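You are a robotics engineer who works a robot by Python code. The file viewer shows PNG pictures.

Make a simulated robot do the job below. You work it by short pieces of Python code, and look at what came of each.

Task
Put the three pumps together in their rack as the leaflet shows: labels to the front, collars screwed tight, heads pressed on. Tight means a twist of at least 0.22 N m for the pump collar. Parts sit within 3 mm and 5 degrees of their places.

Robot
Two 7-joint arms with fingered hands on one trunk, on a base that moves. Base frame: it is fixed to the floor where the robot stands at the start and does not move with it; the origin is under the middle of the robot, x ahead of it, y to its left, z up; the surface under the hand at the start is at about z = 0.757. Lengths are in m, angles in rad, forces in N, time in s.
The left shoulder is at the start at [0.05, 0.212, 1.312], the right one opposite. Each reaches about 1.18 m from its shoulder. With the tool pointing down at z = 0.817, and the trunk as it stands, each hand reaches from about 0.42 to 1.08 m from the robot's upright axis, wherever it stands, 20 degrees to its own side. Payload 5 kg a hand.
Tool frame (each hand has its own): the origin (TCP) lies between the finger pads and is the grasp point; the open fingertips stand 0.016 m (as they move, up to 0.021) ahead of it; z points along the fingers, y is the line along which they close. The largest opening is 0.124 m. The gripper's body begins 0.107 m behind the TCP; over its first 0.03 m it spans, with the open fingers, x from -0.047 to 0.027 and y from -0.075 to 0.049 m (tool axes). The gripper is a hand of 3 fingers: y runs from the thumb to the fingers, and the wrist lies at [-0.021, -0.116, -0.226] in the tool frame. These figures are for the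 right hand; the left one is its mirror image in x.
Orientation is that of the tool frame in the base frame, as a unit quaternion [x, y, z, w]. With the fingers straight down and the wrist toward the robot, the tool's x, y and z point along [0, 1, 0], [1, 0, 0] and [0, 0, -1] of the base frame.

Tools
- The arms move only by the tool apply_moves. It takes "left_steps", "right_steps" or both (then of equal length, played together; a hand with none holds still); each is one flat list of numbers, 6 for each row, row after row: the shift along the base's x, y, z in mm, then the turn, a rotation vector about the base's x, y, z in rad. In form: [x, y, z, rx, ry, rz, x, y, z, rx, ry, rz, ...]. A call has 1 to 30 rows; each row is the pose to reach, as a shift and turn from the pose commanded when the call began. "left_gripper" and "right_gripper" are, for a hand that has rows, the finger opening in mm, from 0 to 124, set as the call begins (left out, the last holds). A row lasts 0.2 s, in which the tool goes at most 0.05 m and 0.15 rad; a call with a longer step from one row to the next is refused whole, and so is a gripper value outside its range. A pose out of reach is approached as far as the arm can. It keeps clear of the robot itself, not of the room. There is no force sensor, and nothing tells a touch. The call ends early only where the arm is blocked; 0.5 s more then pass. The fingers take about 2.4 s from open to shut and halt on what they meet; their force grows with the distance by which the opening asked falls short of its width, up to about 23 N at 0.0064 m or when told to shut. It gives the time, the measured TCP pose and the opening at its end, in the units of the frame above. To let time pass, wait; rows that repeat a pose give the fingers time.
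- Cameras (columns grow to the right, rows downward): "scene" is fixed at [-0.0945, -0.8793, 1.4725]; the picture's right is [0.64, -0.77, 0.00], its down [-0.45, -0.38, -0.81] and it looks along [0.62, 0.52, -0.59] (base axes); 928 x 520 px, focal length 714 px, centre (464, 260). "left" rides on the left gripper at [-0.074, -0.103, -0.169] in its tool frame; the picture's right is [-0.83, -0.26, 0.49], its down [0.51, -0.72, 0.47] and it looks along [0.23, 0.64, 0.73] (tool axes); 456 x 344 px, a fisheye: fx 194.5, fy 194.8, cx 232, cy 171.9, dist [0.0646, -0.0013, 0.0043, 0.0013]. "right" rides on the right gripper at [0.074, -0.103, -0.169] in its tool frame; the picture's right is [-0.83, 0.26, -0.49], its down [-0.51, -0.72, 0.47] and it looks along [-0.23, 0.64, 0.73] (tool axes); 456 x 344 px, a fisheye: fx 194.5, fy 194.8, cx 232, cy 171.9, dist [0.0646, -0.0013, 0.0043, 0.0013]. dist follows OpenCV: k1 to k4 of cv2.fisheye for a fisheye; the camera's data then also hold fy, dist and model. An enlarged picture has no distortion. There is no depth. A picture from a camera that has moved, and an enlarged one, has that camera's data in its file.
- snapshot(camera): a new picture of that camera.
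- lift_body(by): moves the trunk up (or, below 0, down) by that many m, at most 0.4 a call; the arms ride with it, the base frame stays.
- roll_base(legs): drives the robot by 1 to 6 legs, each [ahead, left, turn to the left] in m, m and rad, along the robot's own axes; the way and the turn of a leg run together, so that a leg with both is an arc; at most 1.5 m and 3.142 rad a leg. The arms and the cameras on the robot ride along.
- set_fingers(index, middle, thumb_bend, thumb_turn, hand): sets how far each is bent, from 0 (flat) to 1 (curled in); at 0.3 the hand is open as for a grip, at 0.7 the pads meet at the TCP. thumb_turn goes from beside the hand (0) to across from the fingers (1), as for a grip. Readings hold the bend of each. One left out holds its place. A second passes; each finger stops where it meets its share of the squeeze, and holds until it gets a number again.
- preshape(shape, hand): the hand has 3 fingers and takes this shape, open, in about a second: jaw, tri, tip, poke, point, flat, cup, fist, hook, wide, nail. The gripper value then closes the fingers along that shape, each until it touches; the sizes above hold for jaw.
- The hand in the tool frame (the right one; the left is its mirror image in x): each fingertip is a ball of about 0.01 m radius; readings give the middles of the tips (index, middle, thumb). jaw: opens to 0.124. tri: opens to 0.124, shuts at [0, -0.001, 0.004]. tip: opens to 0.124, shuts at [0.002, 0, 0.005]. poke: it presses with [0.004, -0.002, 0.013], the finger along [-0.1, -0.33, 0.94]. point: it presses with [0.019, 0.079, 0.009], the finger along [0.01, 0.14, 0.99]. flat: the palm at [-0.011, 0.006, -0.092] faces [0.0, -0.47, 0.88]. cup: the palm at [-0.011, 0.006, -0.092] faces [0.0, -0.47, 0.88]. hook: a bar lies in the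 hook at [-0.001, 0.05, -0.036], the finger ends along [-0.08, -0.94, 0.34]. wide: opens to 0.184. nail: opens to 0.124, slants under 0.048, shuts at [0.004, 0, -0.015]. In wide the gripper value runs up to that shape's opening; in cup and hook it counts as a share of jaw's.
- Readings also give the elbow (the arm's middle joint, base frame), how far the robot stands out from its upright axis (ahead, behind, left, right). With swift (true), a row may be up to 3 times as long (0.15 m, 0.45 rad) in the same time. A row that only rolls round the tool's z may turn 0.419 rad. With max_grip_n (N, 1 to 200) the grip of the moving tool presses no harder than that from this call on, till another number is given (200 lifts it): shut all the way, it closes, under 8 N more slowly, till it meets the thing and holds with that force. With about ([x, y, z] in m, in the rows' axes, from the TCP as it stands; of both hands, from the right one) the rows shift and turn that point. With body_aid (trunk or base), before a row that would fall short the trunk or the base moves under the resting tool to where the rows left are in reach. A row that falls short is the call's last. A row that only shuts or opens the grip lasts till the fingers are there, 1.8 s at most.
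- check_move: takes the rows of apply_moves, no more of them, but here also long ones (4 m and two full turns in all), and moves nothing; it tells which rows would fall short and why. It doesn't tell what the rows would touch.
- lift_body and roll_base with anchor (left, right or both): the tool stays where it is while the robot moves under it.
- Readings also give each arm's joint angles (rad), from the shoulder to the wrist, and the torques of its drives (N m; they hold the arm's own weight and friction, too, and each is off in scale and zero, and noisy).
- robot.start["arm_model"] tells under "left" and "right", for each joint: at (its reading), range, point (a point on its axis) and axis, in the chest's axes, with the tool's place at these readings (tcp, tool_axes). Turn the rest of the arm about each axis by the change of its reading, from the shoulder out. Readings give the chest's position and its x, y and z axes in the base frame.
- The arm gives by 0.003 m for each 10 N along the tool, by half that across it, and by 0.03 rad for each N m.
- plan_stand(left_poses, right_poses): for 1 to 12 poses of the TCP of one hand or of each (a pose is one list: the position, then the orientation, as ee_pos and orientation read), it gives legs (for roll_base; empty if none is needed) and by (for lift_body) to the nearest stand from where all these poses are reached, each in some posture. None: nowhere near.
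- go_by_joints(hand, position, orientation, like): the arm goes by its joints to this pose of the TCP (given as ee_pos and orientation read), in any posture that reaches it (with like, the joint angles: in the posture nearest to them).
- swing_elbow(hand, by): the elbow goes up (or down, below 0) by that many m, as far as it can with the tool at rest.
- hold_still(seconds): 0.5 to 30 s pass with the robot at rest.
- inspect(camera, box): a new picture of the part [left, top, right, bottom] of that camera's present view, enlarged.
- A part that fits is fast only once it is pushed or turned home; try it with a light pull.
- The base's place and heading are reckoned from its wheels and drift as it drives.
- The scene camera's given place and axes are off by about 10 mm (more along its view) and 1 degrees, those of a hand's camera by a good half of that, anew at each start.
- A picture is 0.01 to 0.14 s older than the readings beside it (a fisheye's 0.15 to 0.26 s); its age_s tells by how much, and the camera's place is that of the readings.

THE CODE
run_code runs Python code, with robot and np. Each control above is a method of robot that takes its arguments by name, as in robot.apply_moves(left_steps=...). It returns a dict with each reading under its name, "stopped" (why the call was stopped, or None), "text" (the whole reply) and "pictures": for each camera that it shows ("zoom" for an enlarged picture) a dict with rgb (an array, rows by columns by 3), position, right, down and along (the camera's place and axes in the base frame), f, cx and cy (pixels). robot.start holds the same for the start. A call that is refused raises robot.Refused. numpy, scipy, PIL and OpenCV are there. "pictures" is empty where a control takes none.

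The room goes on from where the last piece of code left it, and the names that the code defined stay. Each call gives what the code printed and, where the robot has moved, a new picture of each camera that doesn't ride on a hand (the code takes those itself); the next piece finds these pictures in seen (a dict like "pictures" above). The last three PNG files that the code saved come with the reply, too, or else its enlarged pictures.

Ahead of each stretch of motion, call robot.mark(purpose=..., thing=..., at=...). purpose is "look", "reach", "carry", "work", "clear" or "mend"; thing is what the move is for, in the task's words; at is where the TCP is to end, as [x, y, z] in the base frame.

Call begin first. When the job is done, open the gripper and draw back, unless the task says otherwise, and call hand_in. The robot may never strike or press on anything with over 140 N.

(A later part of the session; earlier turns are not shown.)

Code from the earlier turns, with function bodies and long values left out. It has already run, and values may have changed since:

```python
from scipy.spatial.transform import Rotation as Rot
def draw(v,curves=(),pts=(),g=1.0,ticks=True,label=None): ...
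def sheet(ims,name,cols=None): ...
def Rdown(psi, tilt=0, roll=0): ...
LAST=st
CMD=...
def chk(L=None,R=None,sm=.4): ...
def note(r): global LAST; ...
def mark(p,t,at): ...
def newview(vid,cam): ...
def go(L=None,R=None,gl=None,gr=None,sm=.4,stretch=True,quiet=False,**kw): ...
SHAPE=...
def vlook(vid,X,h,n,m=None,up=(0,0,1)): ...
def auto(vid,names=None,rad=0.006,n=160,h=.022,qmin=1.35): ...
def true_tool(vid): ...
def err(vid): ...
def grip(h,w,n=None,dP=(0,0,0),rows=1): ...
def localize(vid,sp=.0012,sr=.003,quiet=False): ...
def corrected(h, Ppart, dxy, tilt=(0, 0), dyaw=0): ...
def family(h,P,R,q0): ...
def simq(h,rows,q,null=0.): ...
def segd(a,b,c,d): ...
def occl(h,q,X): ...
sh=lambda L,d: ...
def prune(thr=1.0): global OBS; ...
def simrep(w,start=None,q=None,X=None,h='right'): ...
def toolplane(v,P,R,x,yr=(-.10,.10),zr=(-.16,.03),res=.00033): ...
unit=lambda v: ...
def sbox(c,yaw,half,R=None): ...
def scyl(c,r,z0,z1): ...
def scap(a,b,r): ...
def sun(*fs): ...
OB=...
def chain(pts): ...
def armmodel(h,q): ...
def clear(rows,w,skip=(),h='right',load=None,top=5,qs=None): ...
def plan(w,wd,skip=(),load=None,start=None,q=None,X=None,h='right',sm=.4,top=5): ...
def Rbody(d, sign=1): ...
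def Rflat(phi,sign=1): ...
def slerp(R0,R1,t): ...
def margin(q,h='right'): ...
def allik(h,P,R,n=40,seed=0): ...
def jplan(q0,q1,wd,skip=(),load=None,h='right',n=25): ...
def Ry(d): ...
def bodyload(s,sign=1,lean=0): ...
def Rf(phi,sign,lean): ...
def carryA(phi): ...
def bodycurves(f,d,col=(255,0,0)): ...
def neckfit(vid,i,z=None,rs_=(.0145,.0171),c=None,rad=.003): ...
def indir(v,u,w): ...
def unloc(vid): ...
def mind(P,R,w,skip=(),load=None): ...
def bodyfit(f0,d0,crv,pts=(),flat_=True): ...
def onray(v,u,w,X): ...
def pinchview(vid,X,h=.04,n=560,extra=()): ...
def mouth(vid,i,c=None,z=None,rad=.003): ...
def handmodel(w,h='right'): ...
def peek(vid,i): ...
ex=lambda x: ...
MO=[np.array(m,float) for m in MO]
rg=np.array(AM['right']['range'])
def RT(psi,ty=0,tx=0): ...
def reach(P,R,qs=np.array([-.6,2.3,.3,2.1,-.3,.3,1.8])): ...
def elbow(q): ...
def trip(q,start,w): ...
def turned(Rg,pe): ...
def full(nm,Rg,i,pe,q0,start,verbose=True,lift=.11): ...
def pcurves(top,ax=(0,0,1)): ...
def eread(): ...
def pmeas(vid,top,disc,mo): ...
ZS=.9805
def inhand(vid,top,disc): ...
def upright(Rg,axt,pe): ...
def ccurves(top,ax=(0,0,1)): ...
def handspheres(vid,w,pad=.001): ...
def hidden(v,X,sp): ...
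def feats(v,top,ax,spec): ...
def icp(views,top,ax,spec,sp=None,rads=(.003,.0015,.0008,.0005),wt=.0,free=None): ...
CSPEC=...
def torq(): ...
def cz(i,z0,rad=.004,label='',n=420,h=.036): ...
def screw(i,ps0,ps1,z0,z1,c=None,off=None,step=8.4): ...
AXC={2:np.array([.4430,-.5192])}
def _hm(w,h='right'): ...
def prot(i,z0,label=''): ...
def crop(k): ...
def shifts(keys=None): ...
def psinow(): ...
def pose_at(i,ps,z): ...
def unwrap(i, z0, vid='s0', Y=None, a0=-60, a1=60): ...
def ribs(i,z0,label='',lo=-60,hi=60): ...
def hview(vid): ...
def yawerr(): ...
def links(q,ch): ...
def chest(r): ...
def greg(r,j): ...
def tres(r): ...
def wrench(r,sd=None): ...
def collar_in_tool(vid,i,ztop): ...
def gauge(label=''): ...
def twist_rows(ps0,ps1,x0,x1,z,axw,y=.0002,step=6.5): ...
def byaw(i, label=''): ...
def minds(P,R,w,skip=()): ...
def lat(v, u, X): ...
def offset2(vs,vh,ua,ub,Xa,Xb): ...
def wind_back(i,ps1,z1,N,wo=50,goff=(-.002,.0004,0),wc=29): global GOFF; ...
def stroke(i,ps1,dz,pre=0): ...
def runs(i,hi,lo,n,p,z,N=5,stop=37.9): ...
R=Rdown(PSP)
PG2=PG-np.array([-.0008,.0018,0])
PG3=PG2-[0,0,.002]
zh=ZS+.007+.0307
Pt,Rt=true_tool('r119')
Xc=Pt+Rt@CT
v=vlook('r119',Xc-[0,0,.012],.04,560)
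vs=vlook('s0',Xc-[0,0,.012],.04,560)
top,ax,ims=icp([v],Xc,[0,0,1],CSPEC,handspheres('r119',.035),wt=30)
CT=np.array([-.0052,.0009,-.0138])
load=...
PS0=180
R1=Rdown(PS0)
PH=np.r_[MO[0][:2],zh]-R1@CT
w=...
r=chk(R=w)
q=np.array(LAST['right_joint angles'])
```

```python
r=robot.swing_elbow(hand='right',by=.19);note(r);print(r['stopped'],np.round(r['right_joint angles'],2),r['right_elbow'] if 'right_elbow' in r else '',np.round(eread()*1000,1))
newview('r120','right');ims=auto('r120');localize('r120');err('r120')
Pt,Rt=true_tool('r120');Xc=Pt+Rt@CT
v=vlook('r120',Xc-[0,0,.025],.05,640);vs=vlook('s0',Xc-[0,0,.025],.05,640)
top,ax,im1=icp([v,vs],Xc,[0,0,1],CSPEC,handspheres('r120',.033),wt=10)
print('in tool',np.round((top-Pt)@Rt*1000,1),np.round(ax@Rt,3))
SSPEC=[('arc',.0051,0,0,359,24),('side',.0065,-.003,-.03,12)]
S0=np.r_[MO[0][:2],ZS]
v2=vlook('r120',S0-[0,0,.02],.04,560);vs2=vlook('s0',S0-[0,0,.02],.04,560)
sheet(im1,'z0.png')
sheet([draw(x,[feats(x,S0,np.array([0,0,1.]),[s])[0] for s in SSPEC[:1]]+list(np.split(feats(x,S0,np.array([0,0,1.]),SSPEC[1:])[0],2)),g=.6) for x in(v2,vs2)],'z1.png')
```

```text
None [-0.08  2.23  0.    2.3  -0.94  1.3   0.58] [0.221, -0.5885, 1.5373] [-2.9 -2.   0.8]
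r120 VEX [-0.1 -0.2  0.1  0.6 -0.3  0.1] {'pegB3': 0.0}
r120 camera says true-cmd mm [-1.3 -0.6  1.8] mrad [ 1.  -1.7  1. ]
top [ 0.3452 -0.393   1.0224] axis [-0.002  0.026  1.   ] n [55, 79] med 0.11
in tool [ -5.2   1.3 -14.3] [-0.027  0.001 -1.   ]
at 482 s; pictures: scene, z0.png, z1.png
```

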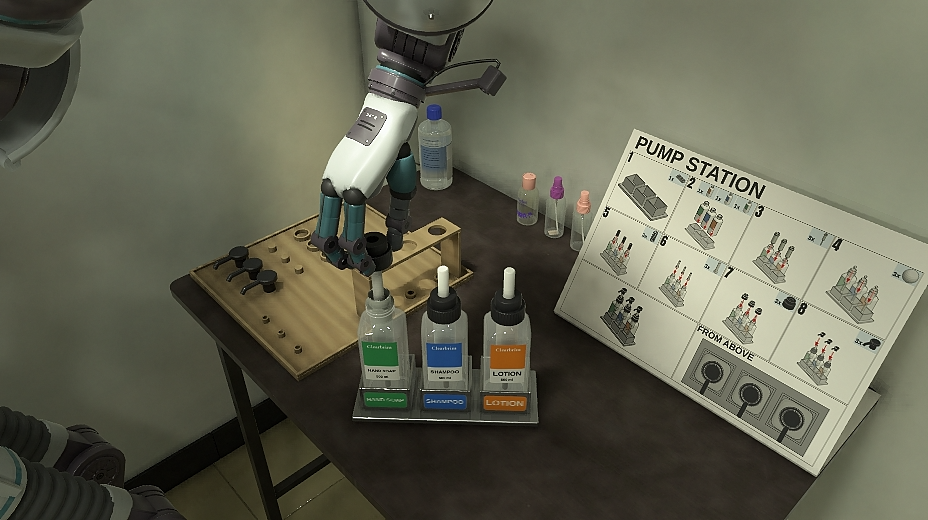

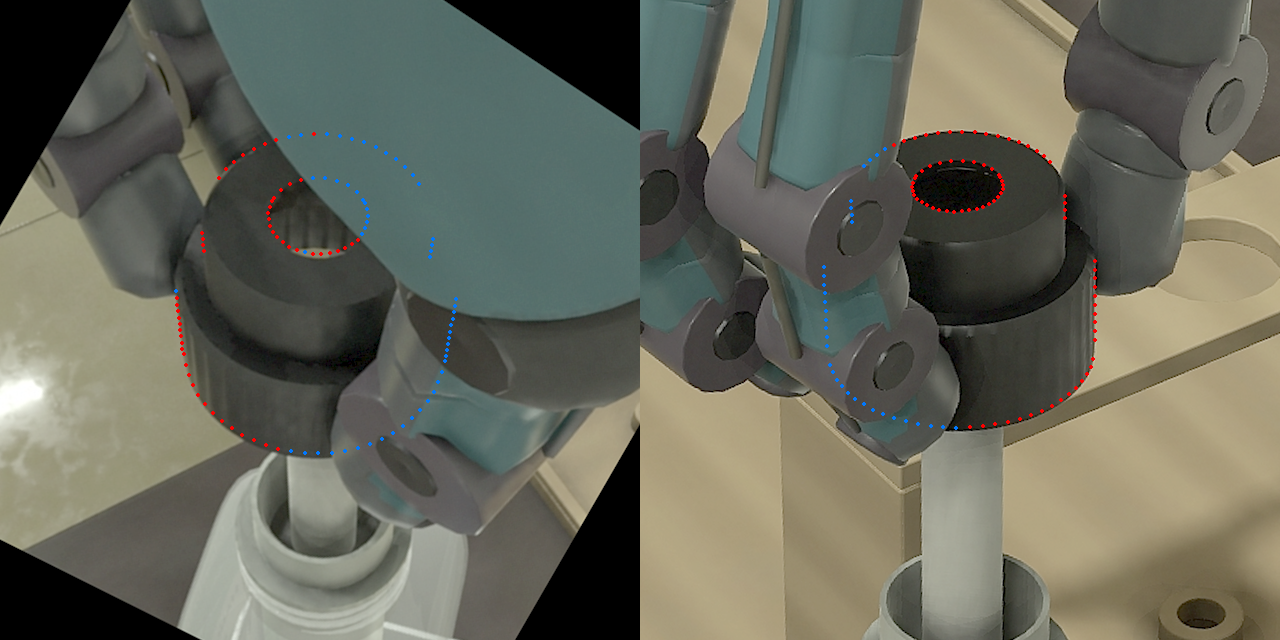

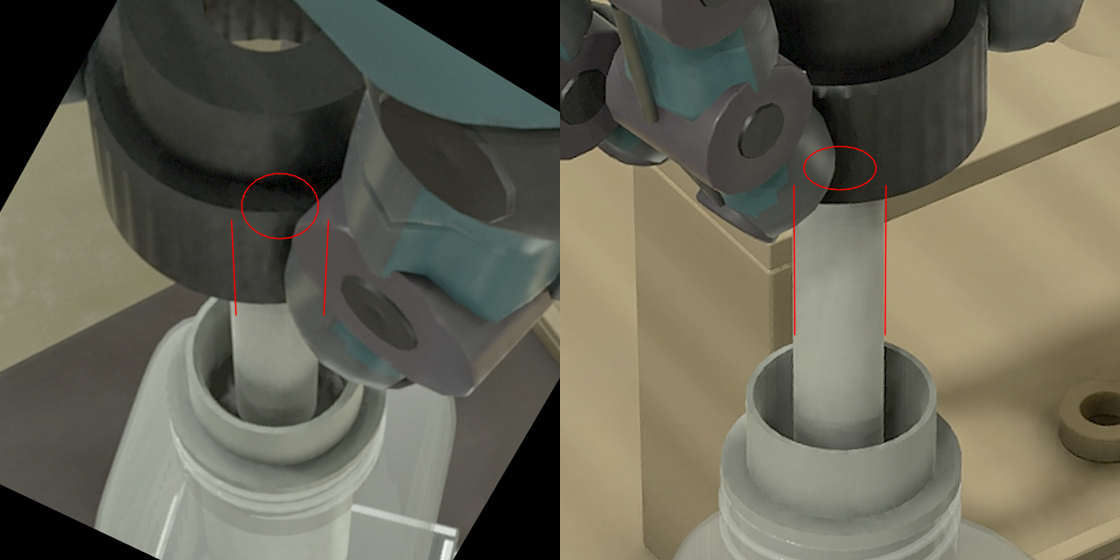

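```python
P,R=CMD['right'];P1_=P+np.array([.0003,-.0004,.9895-top[2]])
go(R=[(P1_,R,.06)])
newview('r121','right');Pt,Rt=true_tool('r121');Xc=Pt+Rt@np.array([-.0052,.0013,-.0143])
v=vlook('r121',Xc-[0,0,.025],.05,640);vs=vlook('s0',Xc-[0,0,.025],.05,640)
top,ax,im1=icp([v,vs],Xc,[0,0.02,1],CSPEC,handspheres('r121',.033),wt=10)
print('in tool',np.round((top-Pt)@Rt*1000,1),np.round(ax@Rt,3))
S0=np.array([.3462,-.3928,ZS]);up_=np.array([0,0,1.])
v2=vlook('r121',S0,.025,560);vs2=vlook('s0',S0,.025,560)
sheet(im1,'z0.png')
sheet([draw(x,[feats(x,S0,up_,[('arc',.0051,0,0,359,30)])[0]],g=.5) for x in(v2,vs2)],'z1.png')
```

```text
5 rows
right t 483.0 cmd [ 0.3481 -0.398   0.9735] psi 180.0 err mm [-0.2  0.8  0. ] mrad [-3.  3. -1.] w 0.032 q [-0.18  2.23  0.03  2.29 -0.98  1.24  0.6 ] elbow [ 0.25 -0.59  1.52]
top [ 0.3453 -0.3933  0.9895] axis [-0.015 -0.007  1.   ] n [61, 79] med 0.11
in tool [ -4.4   1.7 -14.5] [ 0.008  0.016 -1.   ]
at 483 s; pictures: scene, z0.png, z1.png
```

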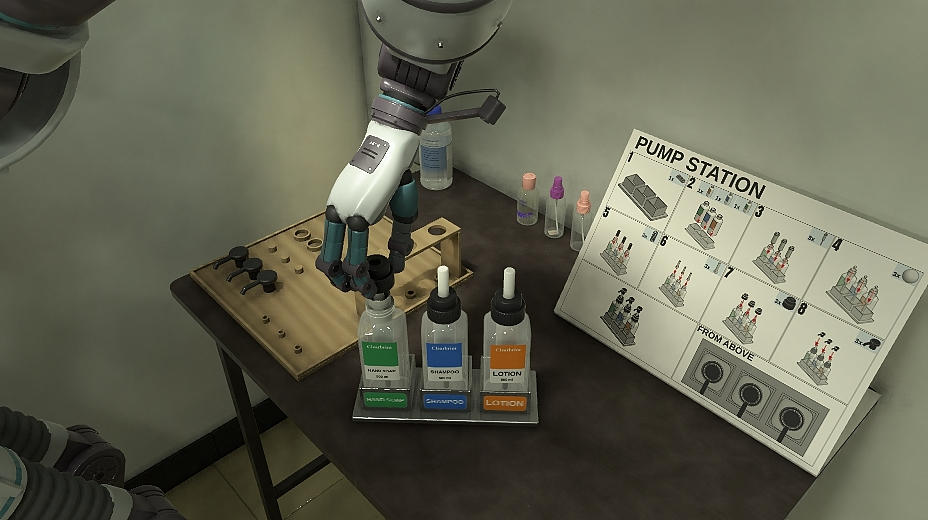

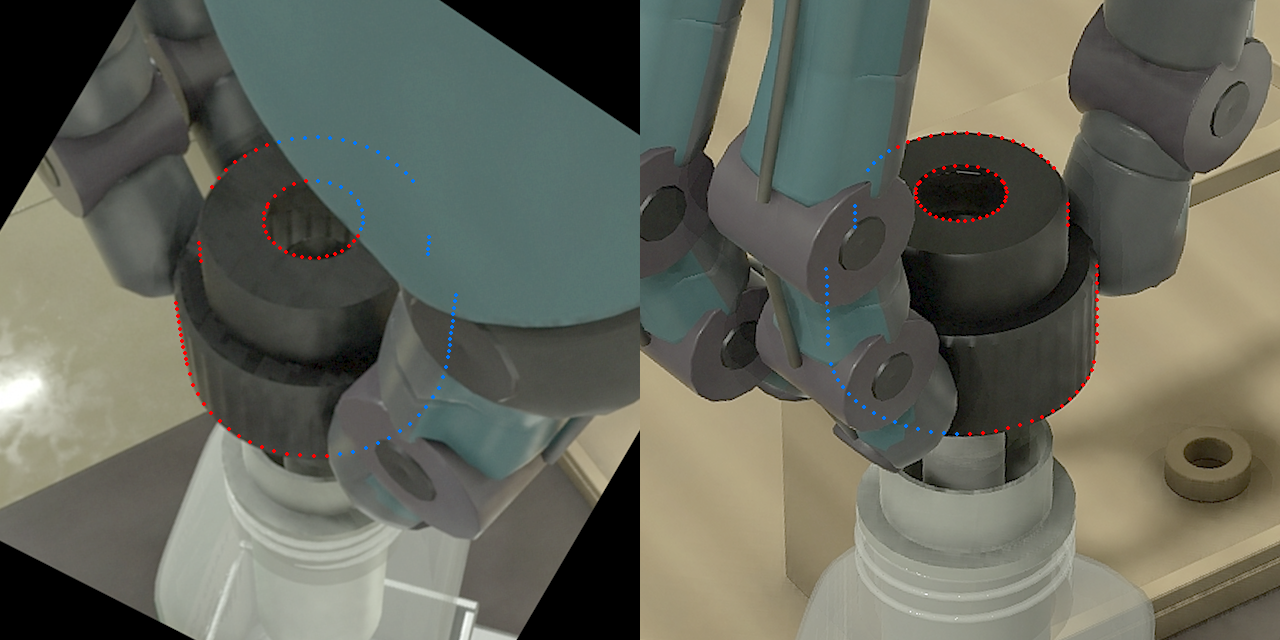

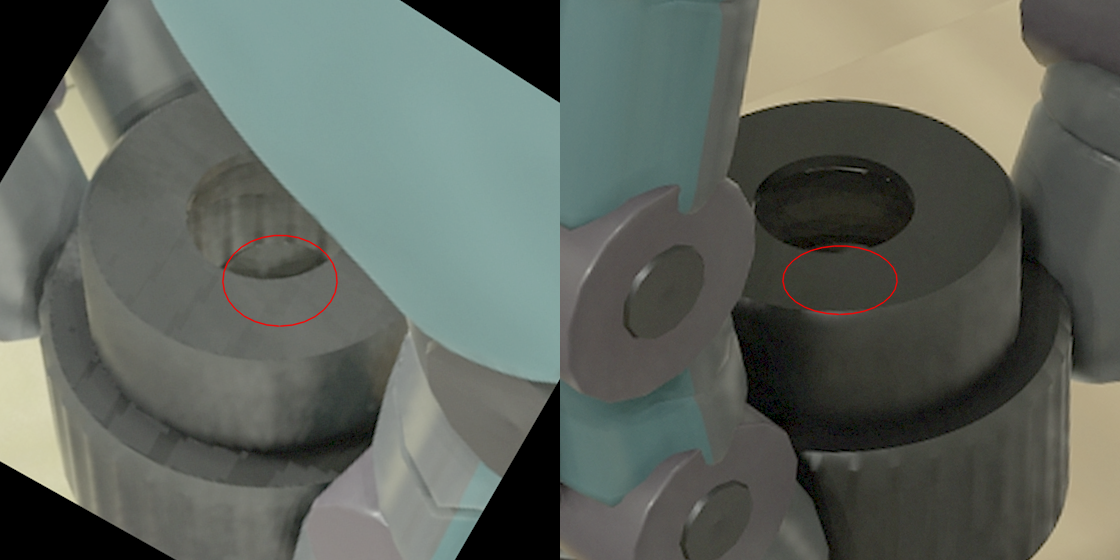

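```python
P,R=CMD['right'];P1_=P+np.array([.0008,.0003,-.006]);P2_=P+np.array([.0008,.0003,.9700-top[2]])
go(R=[(P1_,R,.03),(P2_,R,.04)]);gauge('over stem')
newview('r122','right');Pt,Rt=true_tool('r122');Xc=Pt+Rt@np.array([-.0048,.0015,-.0143])
v=vlook('r122',Xc-[0,0,.012],.05,640);vs=vlook('s0',Xc-[0,0,.012],.05,640)
top,ax,im1=icp([v,vs],Xc,[0,0.0,1],[('arc',.007,0,-70,70,14)]+CSPEC[3:]+[('arc',.0159,-.0004,115,150,8),('arc',.0159,-.0004,210,245,8)],handspheres('r122',.033),wt=10)
print('in tool',np.round((top-Pt)@Rt*1000,1),np.round(ax@Rt,3))
sheet(im1,'z0.png')
```

```text
5 rows
right t 484.3 cmd [ 0.3489 -0.3977  0.954 ] psi 180.0 err mm [-0.   0.4  1.6] mrad [-3.  0. -1.] w 0.032 q [-0.24  2.23  0.05  2.27 -1.    1.21  0.61] elbow [ 0.26 -0.59  1.51]
   over stem Mz -0.14 F tool [ 0.3 -0.6 -0.5] yaw lag -1.4 tips [[0.008, 0.0248, 0.005], [-0.0154, 0.0262, 0.0052], [0.0007, -0.0269, 0.0032]] eread [-0.   0.4  1.6]
top [ 0.3471 -0.3927  0.9702] axis [-0.01  -0.009  1.   ] n [41, 50] med 0.08
in tool [ -4.7   2.3 -15. ] [ 0.01   0.007 -1.   ]
at 484 s; pictures: scene, z0.png
```

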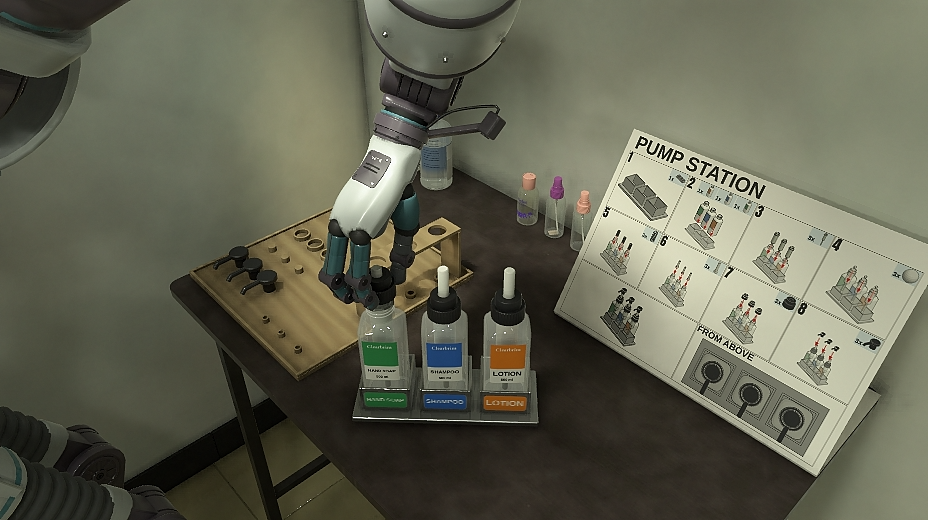

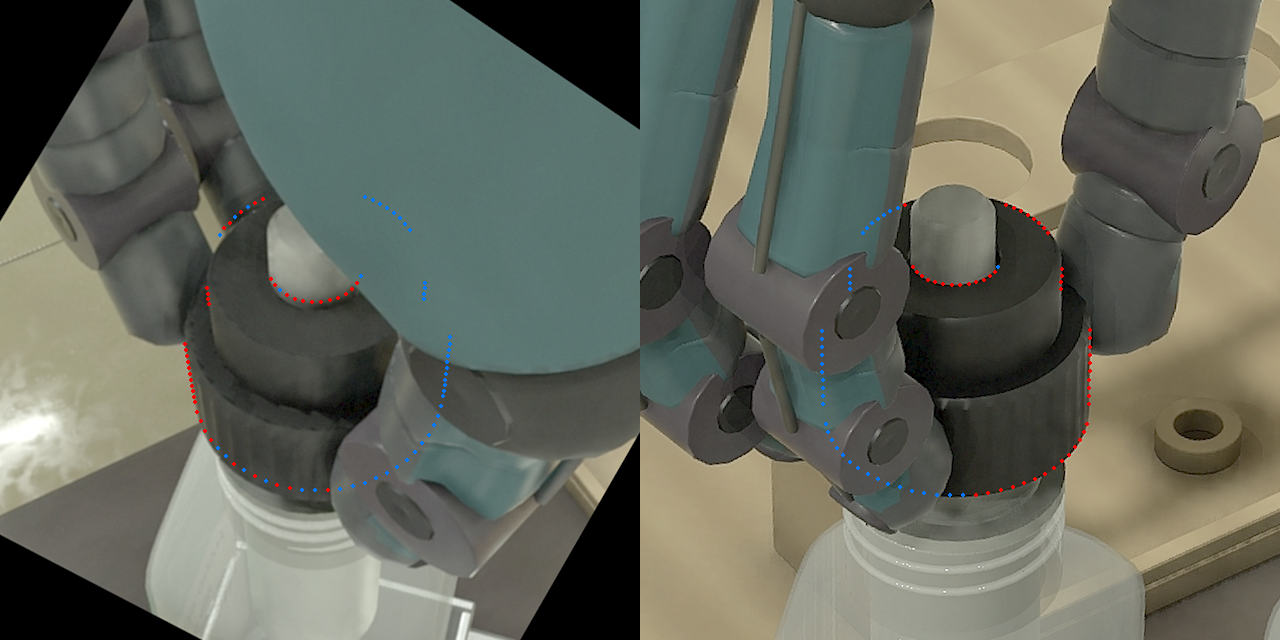

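```python
P,R=CMD['right'];P2_=np.r_[P[:2]+[-.0002,0],.9323]
go(R=[(P2_,R,.035)]);gauge('on thread')
p,im=prot(0,.9495,'on thread')
newview('r123','right');ct,im0=collar_in_tool('r123',0,.9495)
y,im2=byaw(0)
sheet([im,im0,im2],'z0.png')
```

```text
5 rows
right t 485.9 cmd [ 0.3487 -0.3977  0.9323] psi 180.0 err mm [ 0.5 -0.3  3.5] mrad [-3.  3. -1.] w 0.0339 q [-0.3   2.24  0.06  2.26 -1.02  1.18  0.61] elbow [ 0.27 -0.59  1.5 ]
   on thread Mz 0.01 F tool [ 0.2 -0.5  6.9] yaw lag -1.4 tips [[0.0082, 0.0239, 0.0049], [-0.0154, 0.0262, 0.0048], [0.0002, -0.0285, 0.0031]] eread [ 0.5 -0.3  3.5]
on thread collar top z 0.9543 lateral -0.2 q 2.33
   stem top 0.9768  stands out 22.55 mm
collar in tool [ -5.4   2.2 -13.9] world [ 0.3461 -0.3911  0.9495] q 1.98
   bottle 0  yaw 0.3 side 0.5 back 1.6
at 486 s; pictures: scene, z0.png
```

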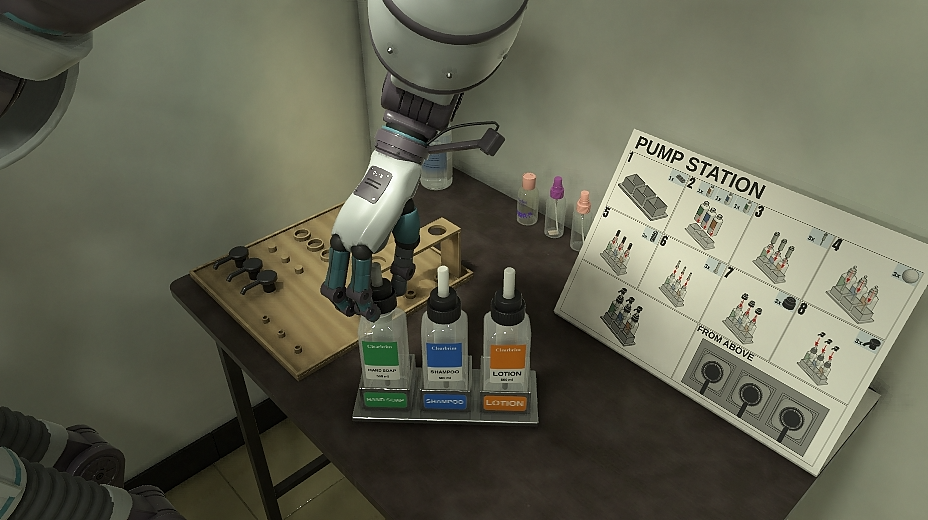

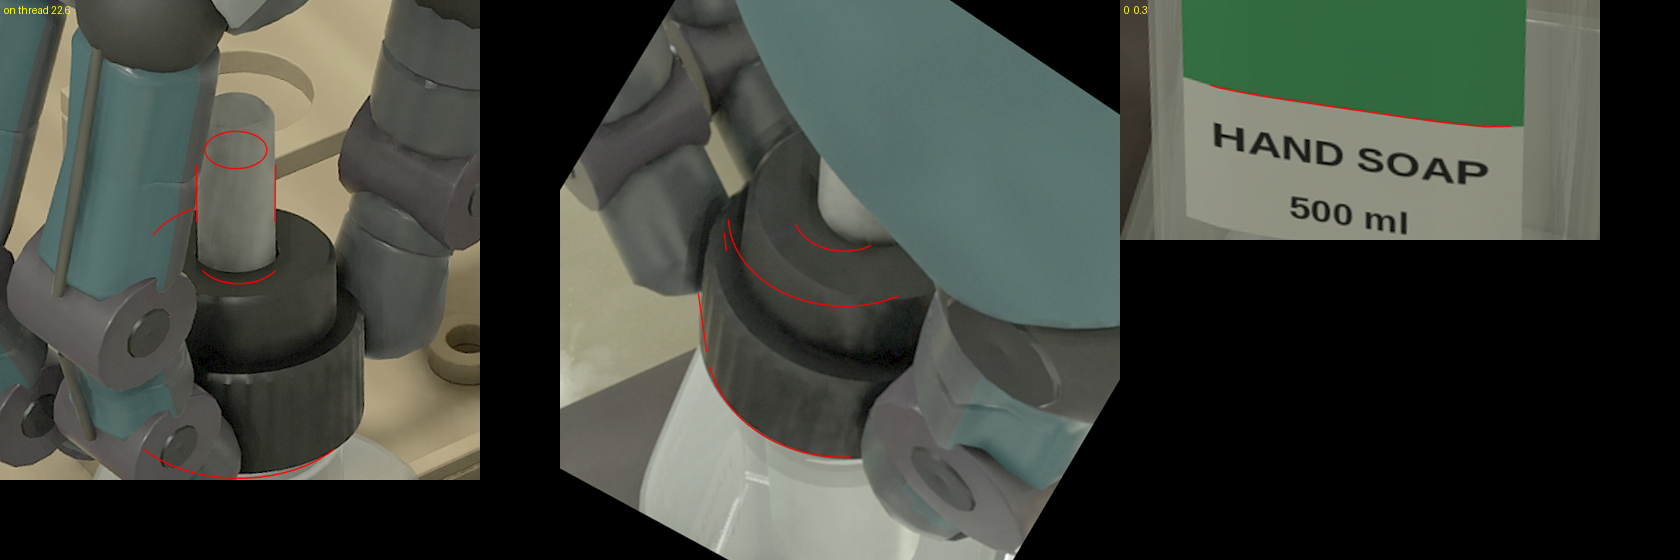

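```python
X0=np.array([.3475,-.3905,.954])
v=vlook('r123',np.r_[MO[0][:2],.935],.05,760);vs=vlook('s0',np.r_[MO[0][:2],.94],.05,760)
sheet([draw(v,g=.5),draw(vs,g=.5)],'z1.png')
spec=[('arc',.007,0,-70,70,14)]+CSPEC[3:]+[('arc',.0159,-.0004,-90,90,20),('arc',.0159,-.0004,115,150,8),('arc',.0159,-.0004,210,245,8)]
top,ax,im1=icp([v,vs],X0,[0.05,0.1,1],spec,handspheres('r123',.034),wt=0,rads=(.004,.003,.0015,.0008,.0005))
sheet(im1,'z0.png')
```

```text
top [ 0.3492 -0.3891  0.9524] axis [0.065 0.123 0.99 ] n [58, 63] med 0.10
at 486 s; pictures: z1.png, z0.png
```

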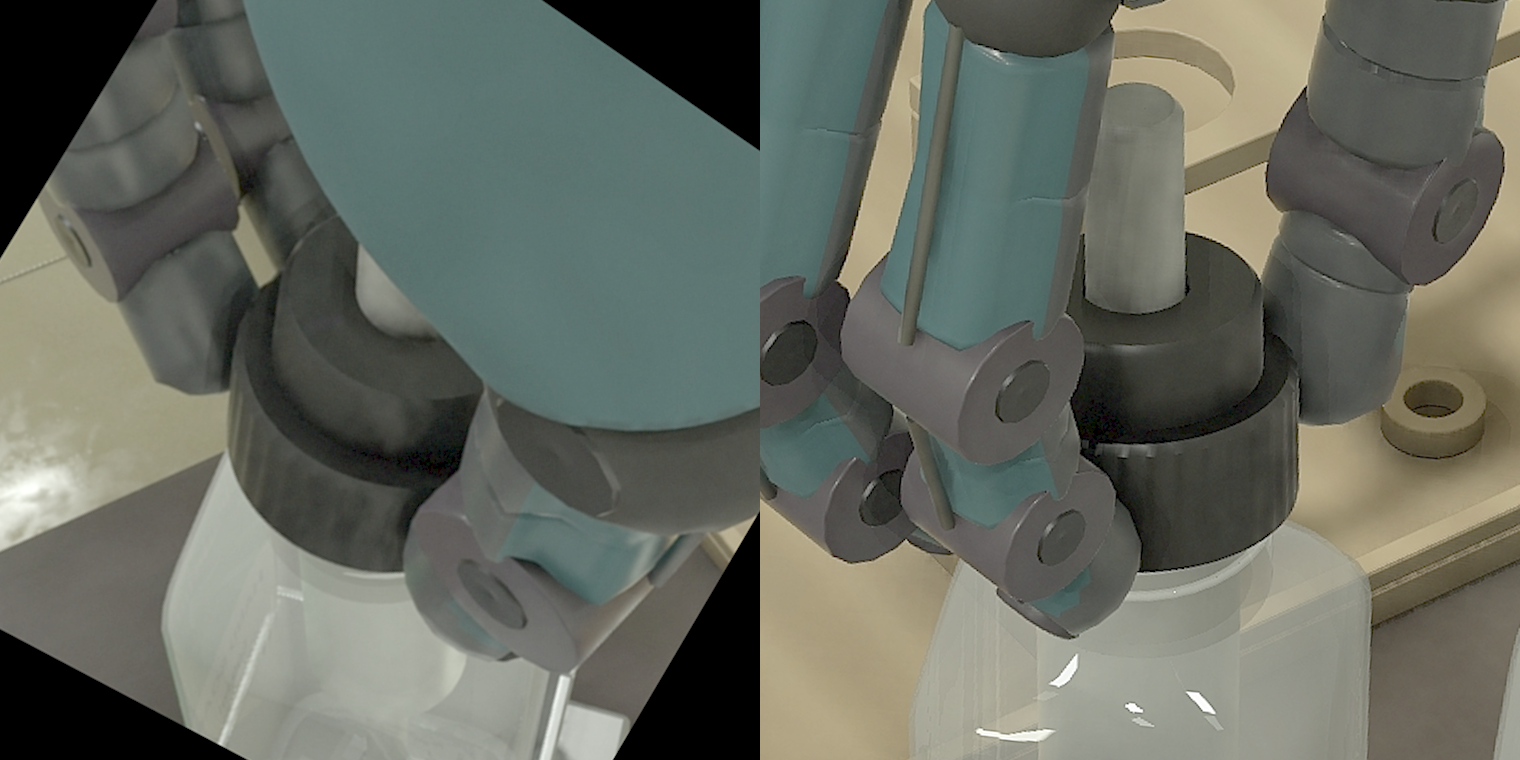

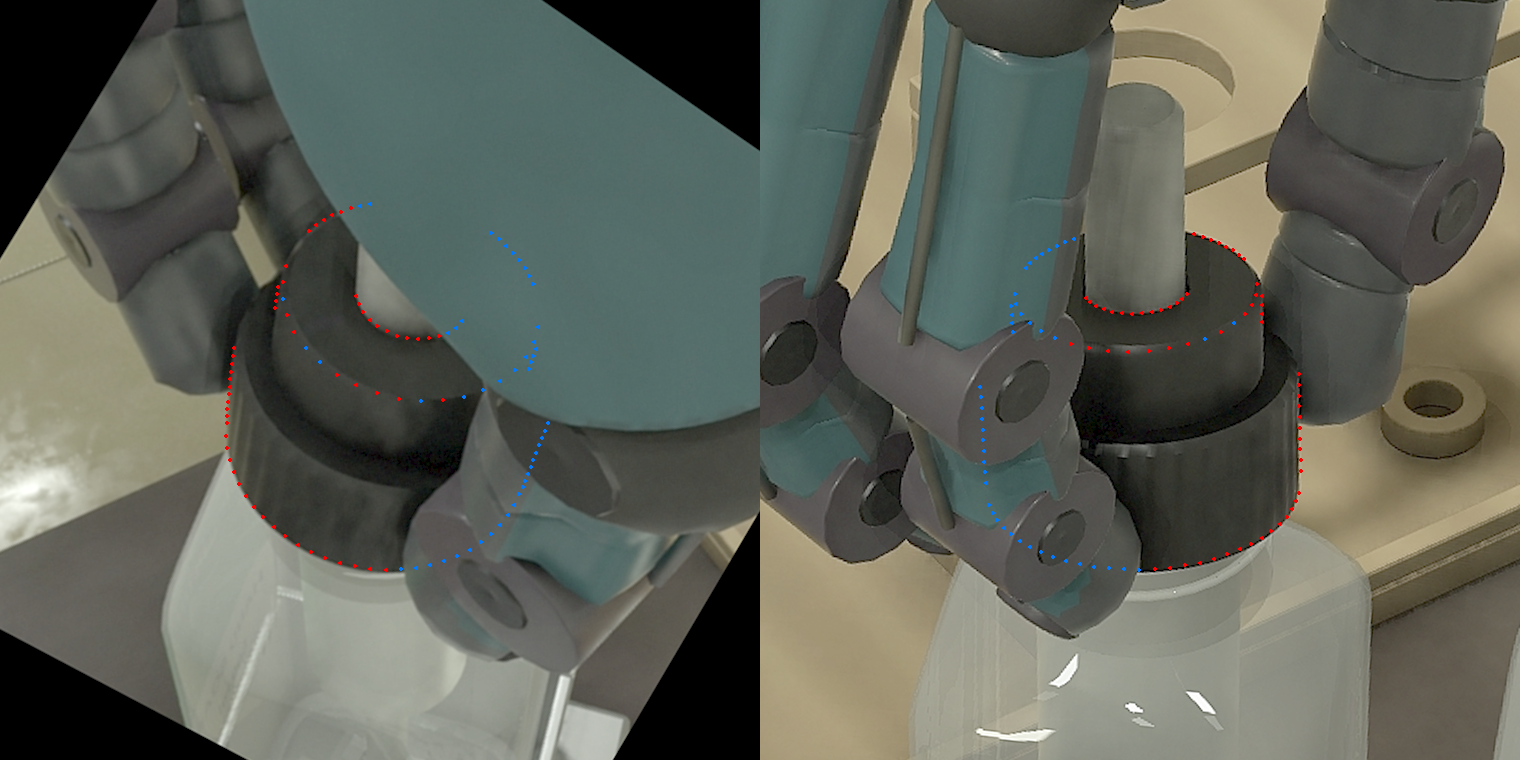

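```python
bot=top-.0306*ax;print(bot)
Pn,Rn=corrected('right',bot-eread(),np.array([.3463,-.3942])-bot[:2],tilt=(ax[0],ax[1]))
Pn=Pn+[0,0,.0055]
print(np.round(Pn,4),np.round(Rn,3))
w=[(CMD['right'][0]+[0,0,.004],CMD['right'][1],.03),(Pn,Rn,.03,.25)]
q=plan(w,.034,skip=('stem0','top0','bottle0'))
mark('mend','hand soap collar',Pn)
go(R=w);gauge('lifted')
newview('r124','right')
v=vlook('r124',np.r_[MO[0][:2],.935],.05,760);vs=vlook('s0',np.r_[MO[0][:2],.94],.05,760)
top,ax,im1=icp([v,vs],np.array([.3463,-.394,.9565]),[0,0,1],spec,handspheres('r124',.034),wt=0,rads=(.004,.003,.0015,.0008,.0005))
print('bottom',np.round(top-.0306*ax,4))
sheet(im1,'z0.png')
```

```text
[ 0.3472 -0.3929  0.9221]
[ 0.3469 -0.4007  0.9372] [[ 0.004 -0.998  0.065]
 [-0.992  0.004  0.123]
 [-0.123 -0.065 -0.99 ]]
6 rows; q [-0.17  2.12 -0.03  2.27 -1.05  1.17  0.5 ] elbow [ 0.22 -0.62  1.48] margins [0.85 0.33 2.51 0.24 1.82 0.83 2.39] err 0.000 step 0.04 
  clear: top1 25 (thumb r5), stem1 30 (thumb r5), bottle1 32 (thumb r5), top2 98 (thumb r5), stem2 101 (thumb r5)
6 rows
right t 487.7 cmd [ 0.3469 -0.4007  0.9372] psi 179.8 err mm [ 1.3 -0.4  0.3] mrad [-4.  0. -2.] w 0.0336 q [-0.17  2.12 -0.03  2.27 -1.04  1.18  0.51] elbow [ 0.22 -0.62  1.48]
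   lifted Mz -0.06 F tool [ 0.1 -0.1  0.7] yaw lag -1.5 tips [[0.0078, 0.025, 0.0052], [-0.015, 0.0261, 0.005], [0.0002, -0.0285, 0.0031]] eread [ 1.3 -0.4  0.3]
top [ 0.3471 -0.3956  0.9543] axis [ 0.003 -0.017  1.   ] n [50, 55] med 0.11
bottom [ 0.347  -0.3951  0.9237]
at 488 s; pictures: scene, z0.png
```

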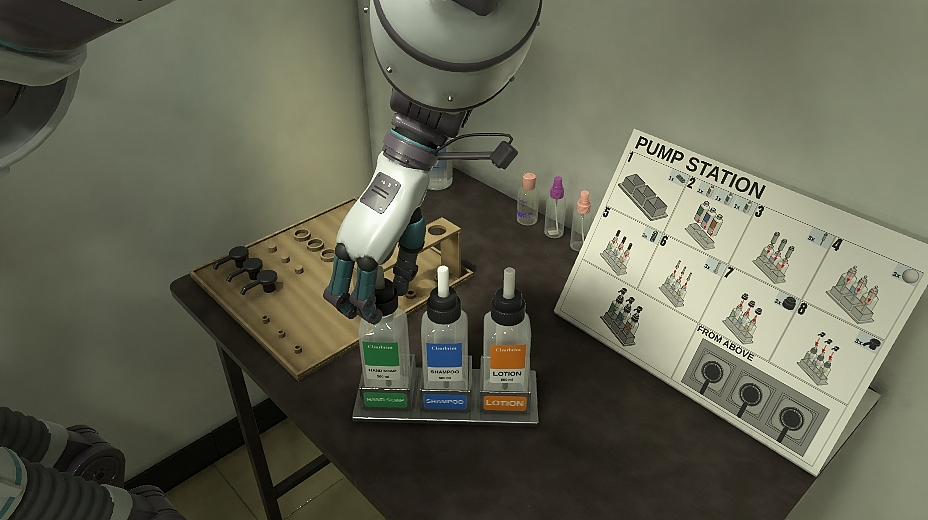

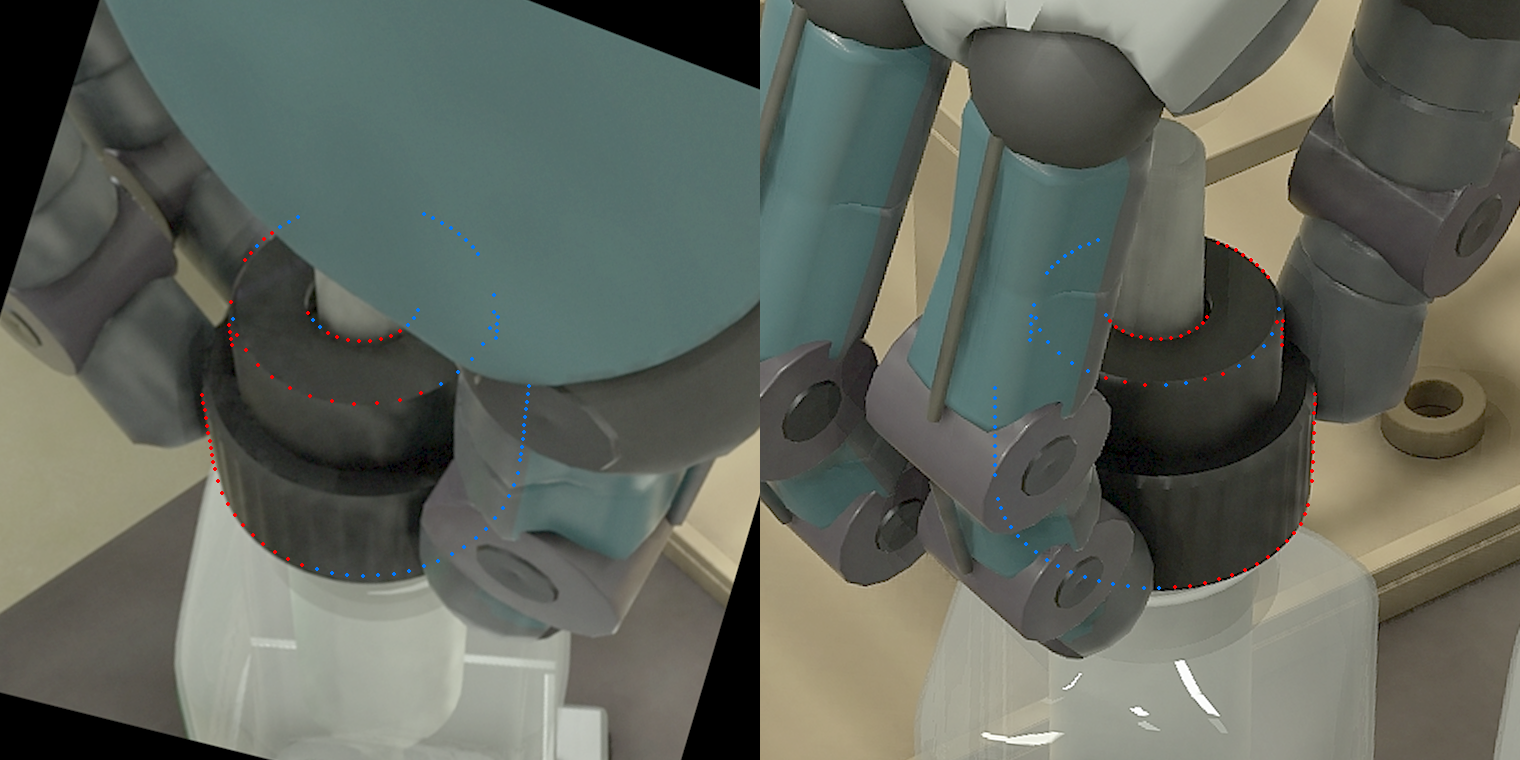

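```python
P,R=CMD['right'];P2_=P+np.array([-.0002,.0004,-.0058])
mark('carry','hand soap collar',P2_)
go(R=[(P2_,R,.02)]);gauge('on thread')
newview('r125','right')
v=vlook('r125',np.r_[MO[0][:2],.935],.05,760);vs=vlook('s0',np.r_[MO[0][:2],.94],.05,760)
top,ax,im1=icp([v,vs],np.array([.3468,-.395,.950]),[0,0,1],spec,handspheres('r125',.034),wt=0,rads=(.004,.003,.0015,.0008,.0005))
print('bottom',np.round(top-.0306*ax,4))
sheet(im1,'z0.png')
```

```text
4 rows
right t 488.7 cmd [ 0.3467 -0.4003  0.9314] psi 179.8 err mm [2.  0.2 4.4] mrad [-4. -2. -2.] w 0.0336 q [-0.18  2.12 -0.02  2.27 -1.05  1.17  0.51] elbow [ 0.22 -0.62  1.48]
   on thread Mz 0.01 F tool [1.5 1.6 7.7] yaw lag -1.7 tips [[0.0078, 0.025, 0.0052], [-0.0151, 0.0253, 0.0039], [0.0002, -0.0285, 0.0031]] eread [2.  0.2 4.4]
top [ 0.346  -0.3977  0.9537] axis [ 0.015 -0.123  0.992] n [53, 56] med 0.09
bottom [ 0.3455 -0.394   0.9233]
at 489 s; pictures: scene, z0.png
```

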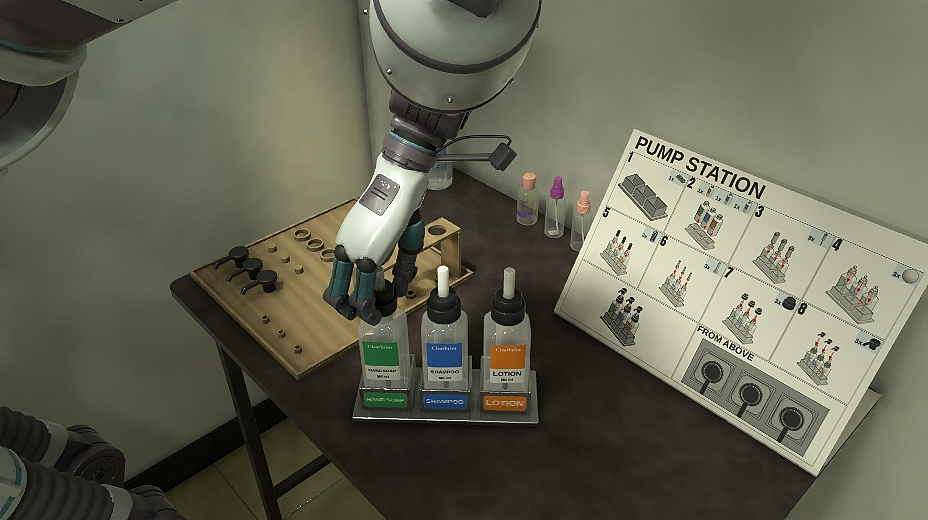

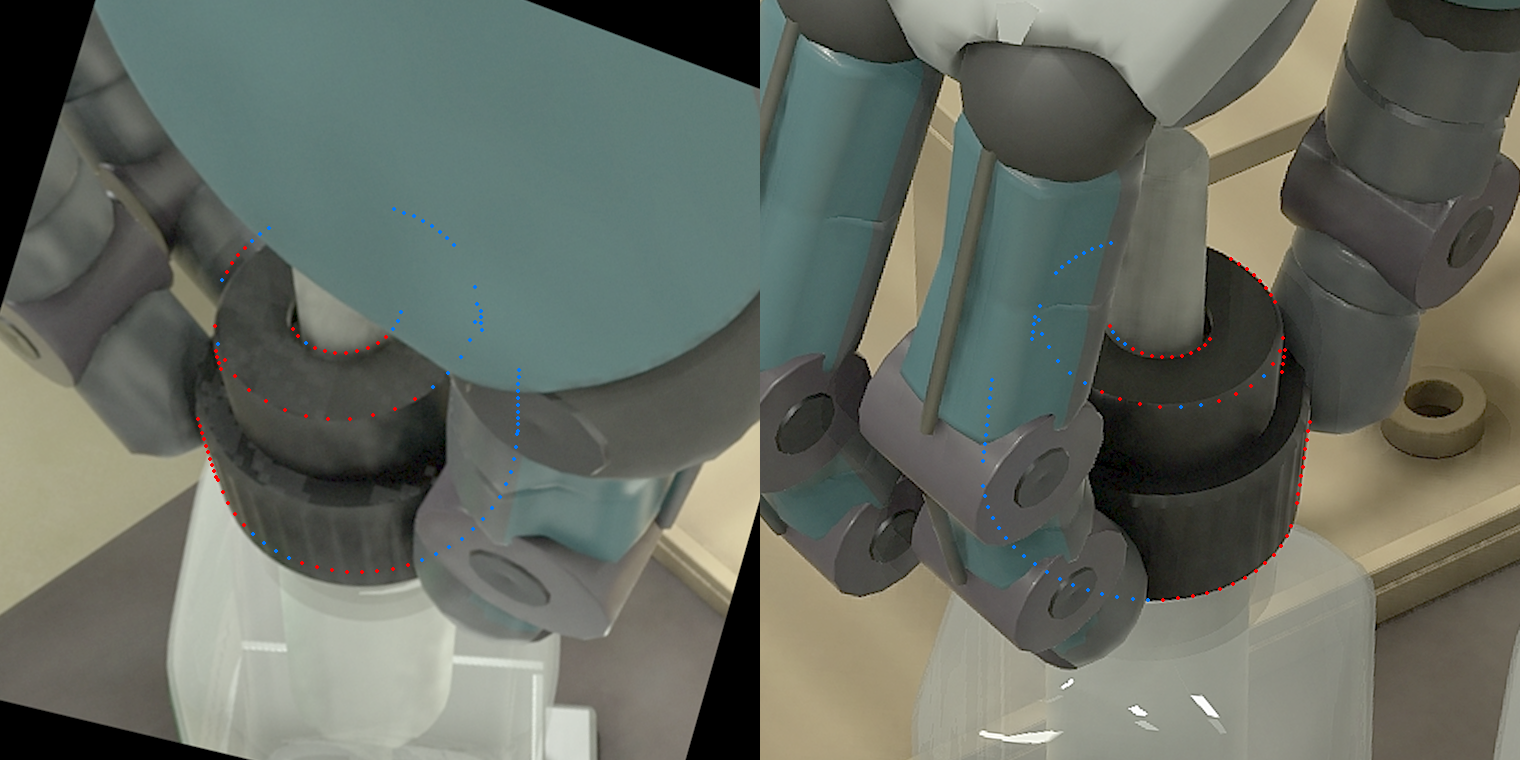

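```python
P,R=CMD['right'];Pa=P+[0,0,.0034];Pb=Pa+[.0011,.0016,0]
Lp=np.array([.3477,-.4119,.9206])-np.array([.0013,0,.001])+[.0011,.0016,0]
D=Rot.from_rotvec([ax[1],-ax[0],0]).as_matrix();print(np.round(D@ax,3))
rows=[(Pa,R),(Pa,R),((Pa+Pb)/2,R),(Pb,R)]
for t in (.25,.5,.75,1):
    Dt=Rot.from_rotvec(np.array([ax[1],-ax[0],0])*t).as_matrix();rows.append((Lp+Dt@(Pb-Lp),Dt@R))
print([np.round(x[0],4) for x in rows]);clear(rows,.034,('stem0','top0','bottle0'),top=2)
mark('mend','hand soap collar',rows[-1][0])
go(R={'rows':rows});gauge('rolled')
newview('r126','right')
v=vlook('r126',np.r_[MO[0][:2],.935],.05,760);vs=vlook('s0',np.r_[MO[0][:2],.94],.05,760)
top,ax,im1=icp([v,vs],np.array([.3468,-.393,.9515]),[0,0,1],spec,handspheres('r126',.034),wt=0,rads=(.004,.003,.0015,.0008,.0005))
print('bottom',np.round(top-.0306*ax,4))
sheet(im1,'z0.png')
```

```text
[ 0. -0.  1.]
[array([ 0.3467, -0.4003,  0.9348]), array([ 0.3467, -0.4003,  0.9348]), array([ 0.3473, -0.3995,  0.9348]), array([ 0.3478, -0.3987,  0.9348]), array([ 0.3478, -0.3982,  0.9344]), array([ 0.3477, -0.3978,  0.934 ]), array([ 0.3477, -0.3973,  0.9336]), array([ 0.3476, -0.3969,  0.9332])]
  clear: top1 25 (thumb r0), stem1 30 (thumb r0)
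8 rows
right t 490.7 cmd [ 0.3476 -0.3969  0.9332] psi -179.7 err mm [0.4 1.2 2.8] mrad [ 1. -6.  2.] w 0.0337 q [-0.24  2.21  0.02  2.31 -1.11  1.12  0.65] elbow [ 0.25 -0.6   1.5 ]
   rolled Mz 0.01 F tool [-1.   1.6  6.9] yaw lag 2.1 tips [[0.0078, 0.025, 0.0052], [-0.0151, 0.0253, 0.0039], [0.0006, -0.0279, 0.0034]] eread [0.4 1.2 2.8]
top [ 0.3469 -0.3918  0.9526] axis [-0.012 -0.029  1.   ] n [58, 60] med 0.14
bottom [ 0.3472 -0.3909  0.922 ]
at 491 s; pictures: scene, z0.png
```

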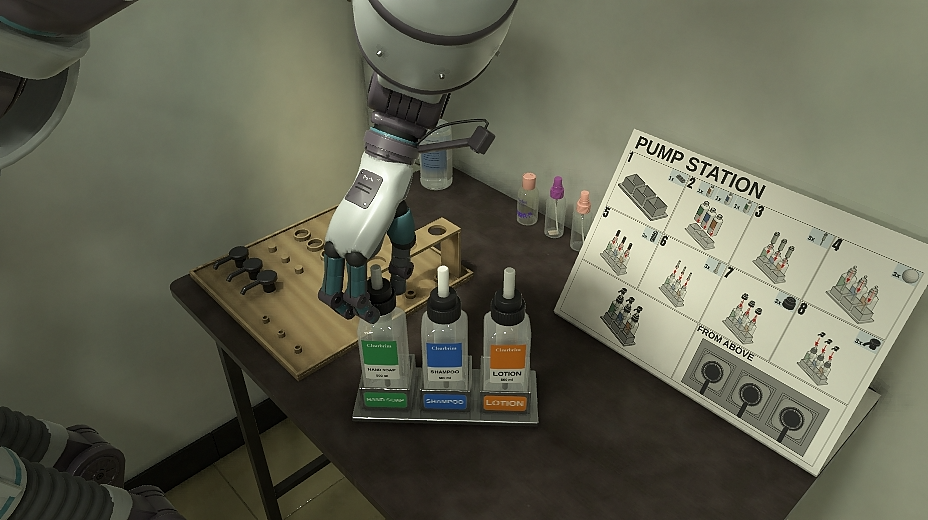

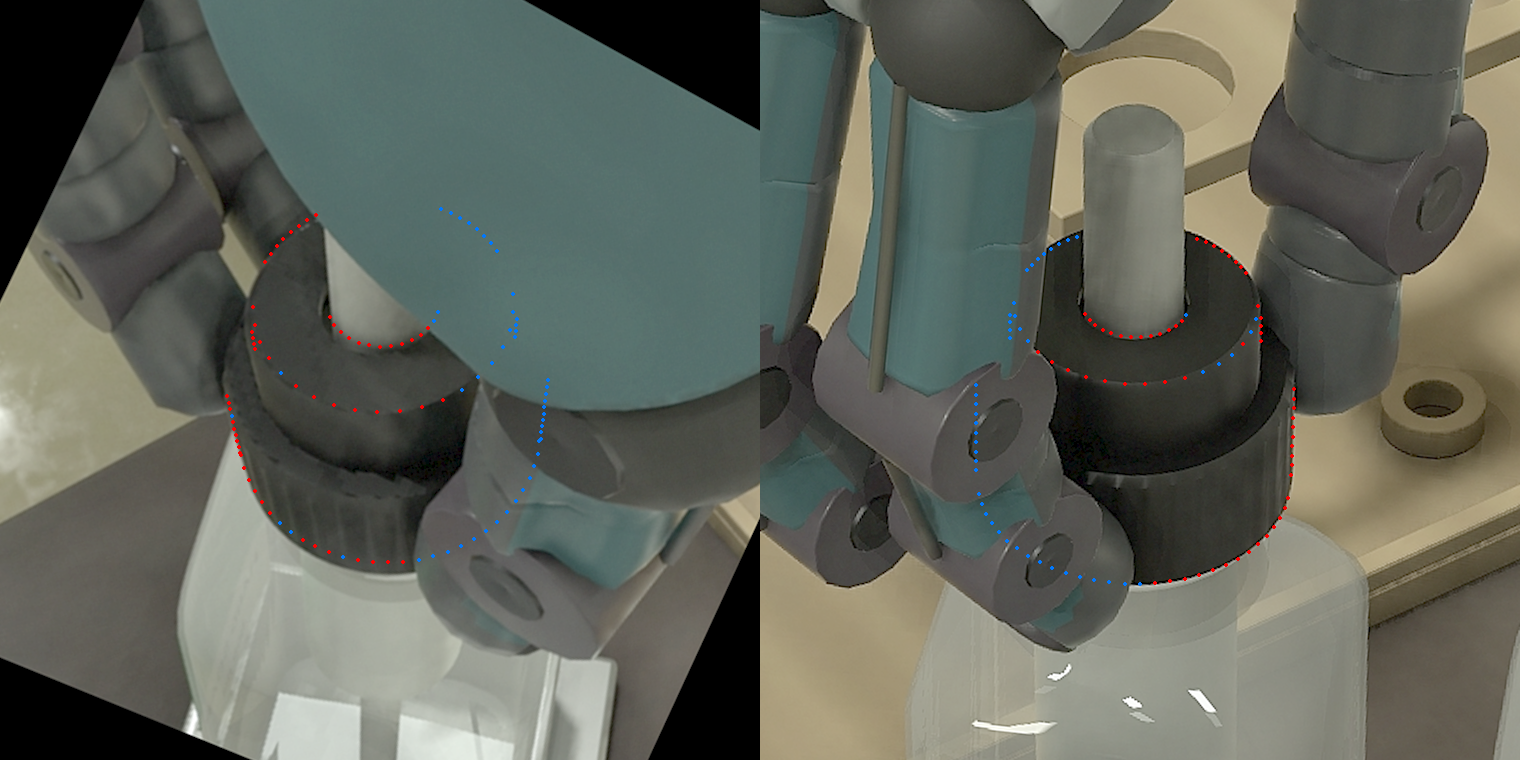

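```python
p,im=prot(0,.952,'now')
spec2=spec+[('arc',.0166,-.0125,-70,70,14)]
for vv in ([vs],[v]):
    t_,a_,im1=icp(vv,top-[0,0,.0005],[-.01,-.04,1],spec,handspheres('r126',.034),wt=0,rads=(.003,.002,.0015,.0008,.0005))
va=vlook('s0',np.r_[MO[0][:2],.915],.04,760);vb=vlook('s0',np.r_[MO[1][:2],.915],.04,760)
sheet([draw(va,g=.8),draw(vb,g=.8)],'z0.png');sheet([im]+im1,'z1.png')
y,im2=byaw(0)
```

```text
now collar top z 0.9533 lateral -0.3 q 2.61
   stem top 0.9813  stands out 27.97 mm
top [ 0.3422 -0.3966  0.9581] axis [-0.035 -0.049  0.998] n [60] med 0.03
top [ 0.3484 -0.3935  0.9555] axis [-0.068 -0.034  0.997] n [58] med 0.04
   bottle 0  yaw 0.4 side -0.0 back 2.7
at 491 s; pictures: z0.png, z1.png
```

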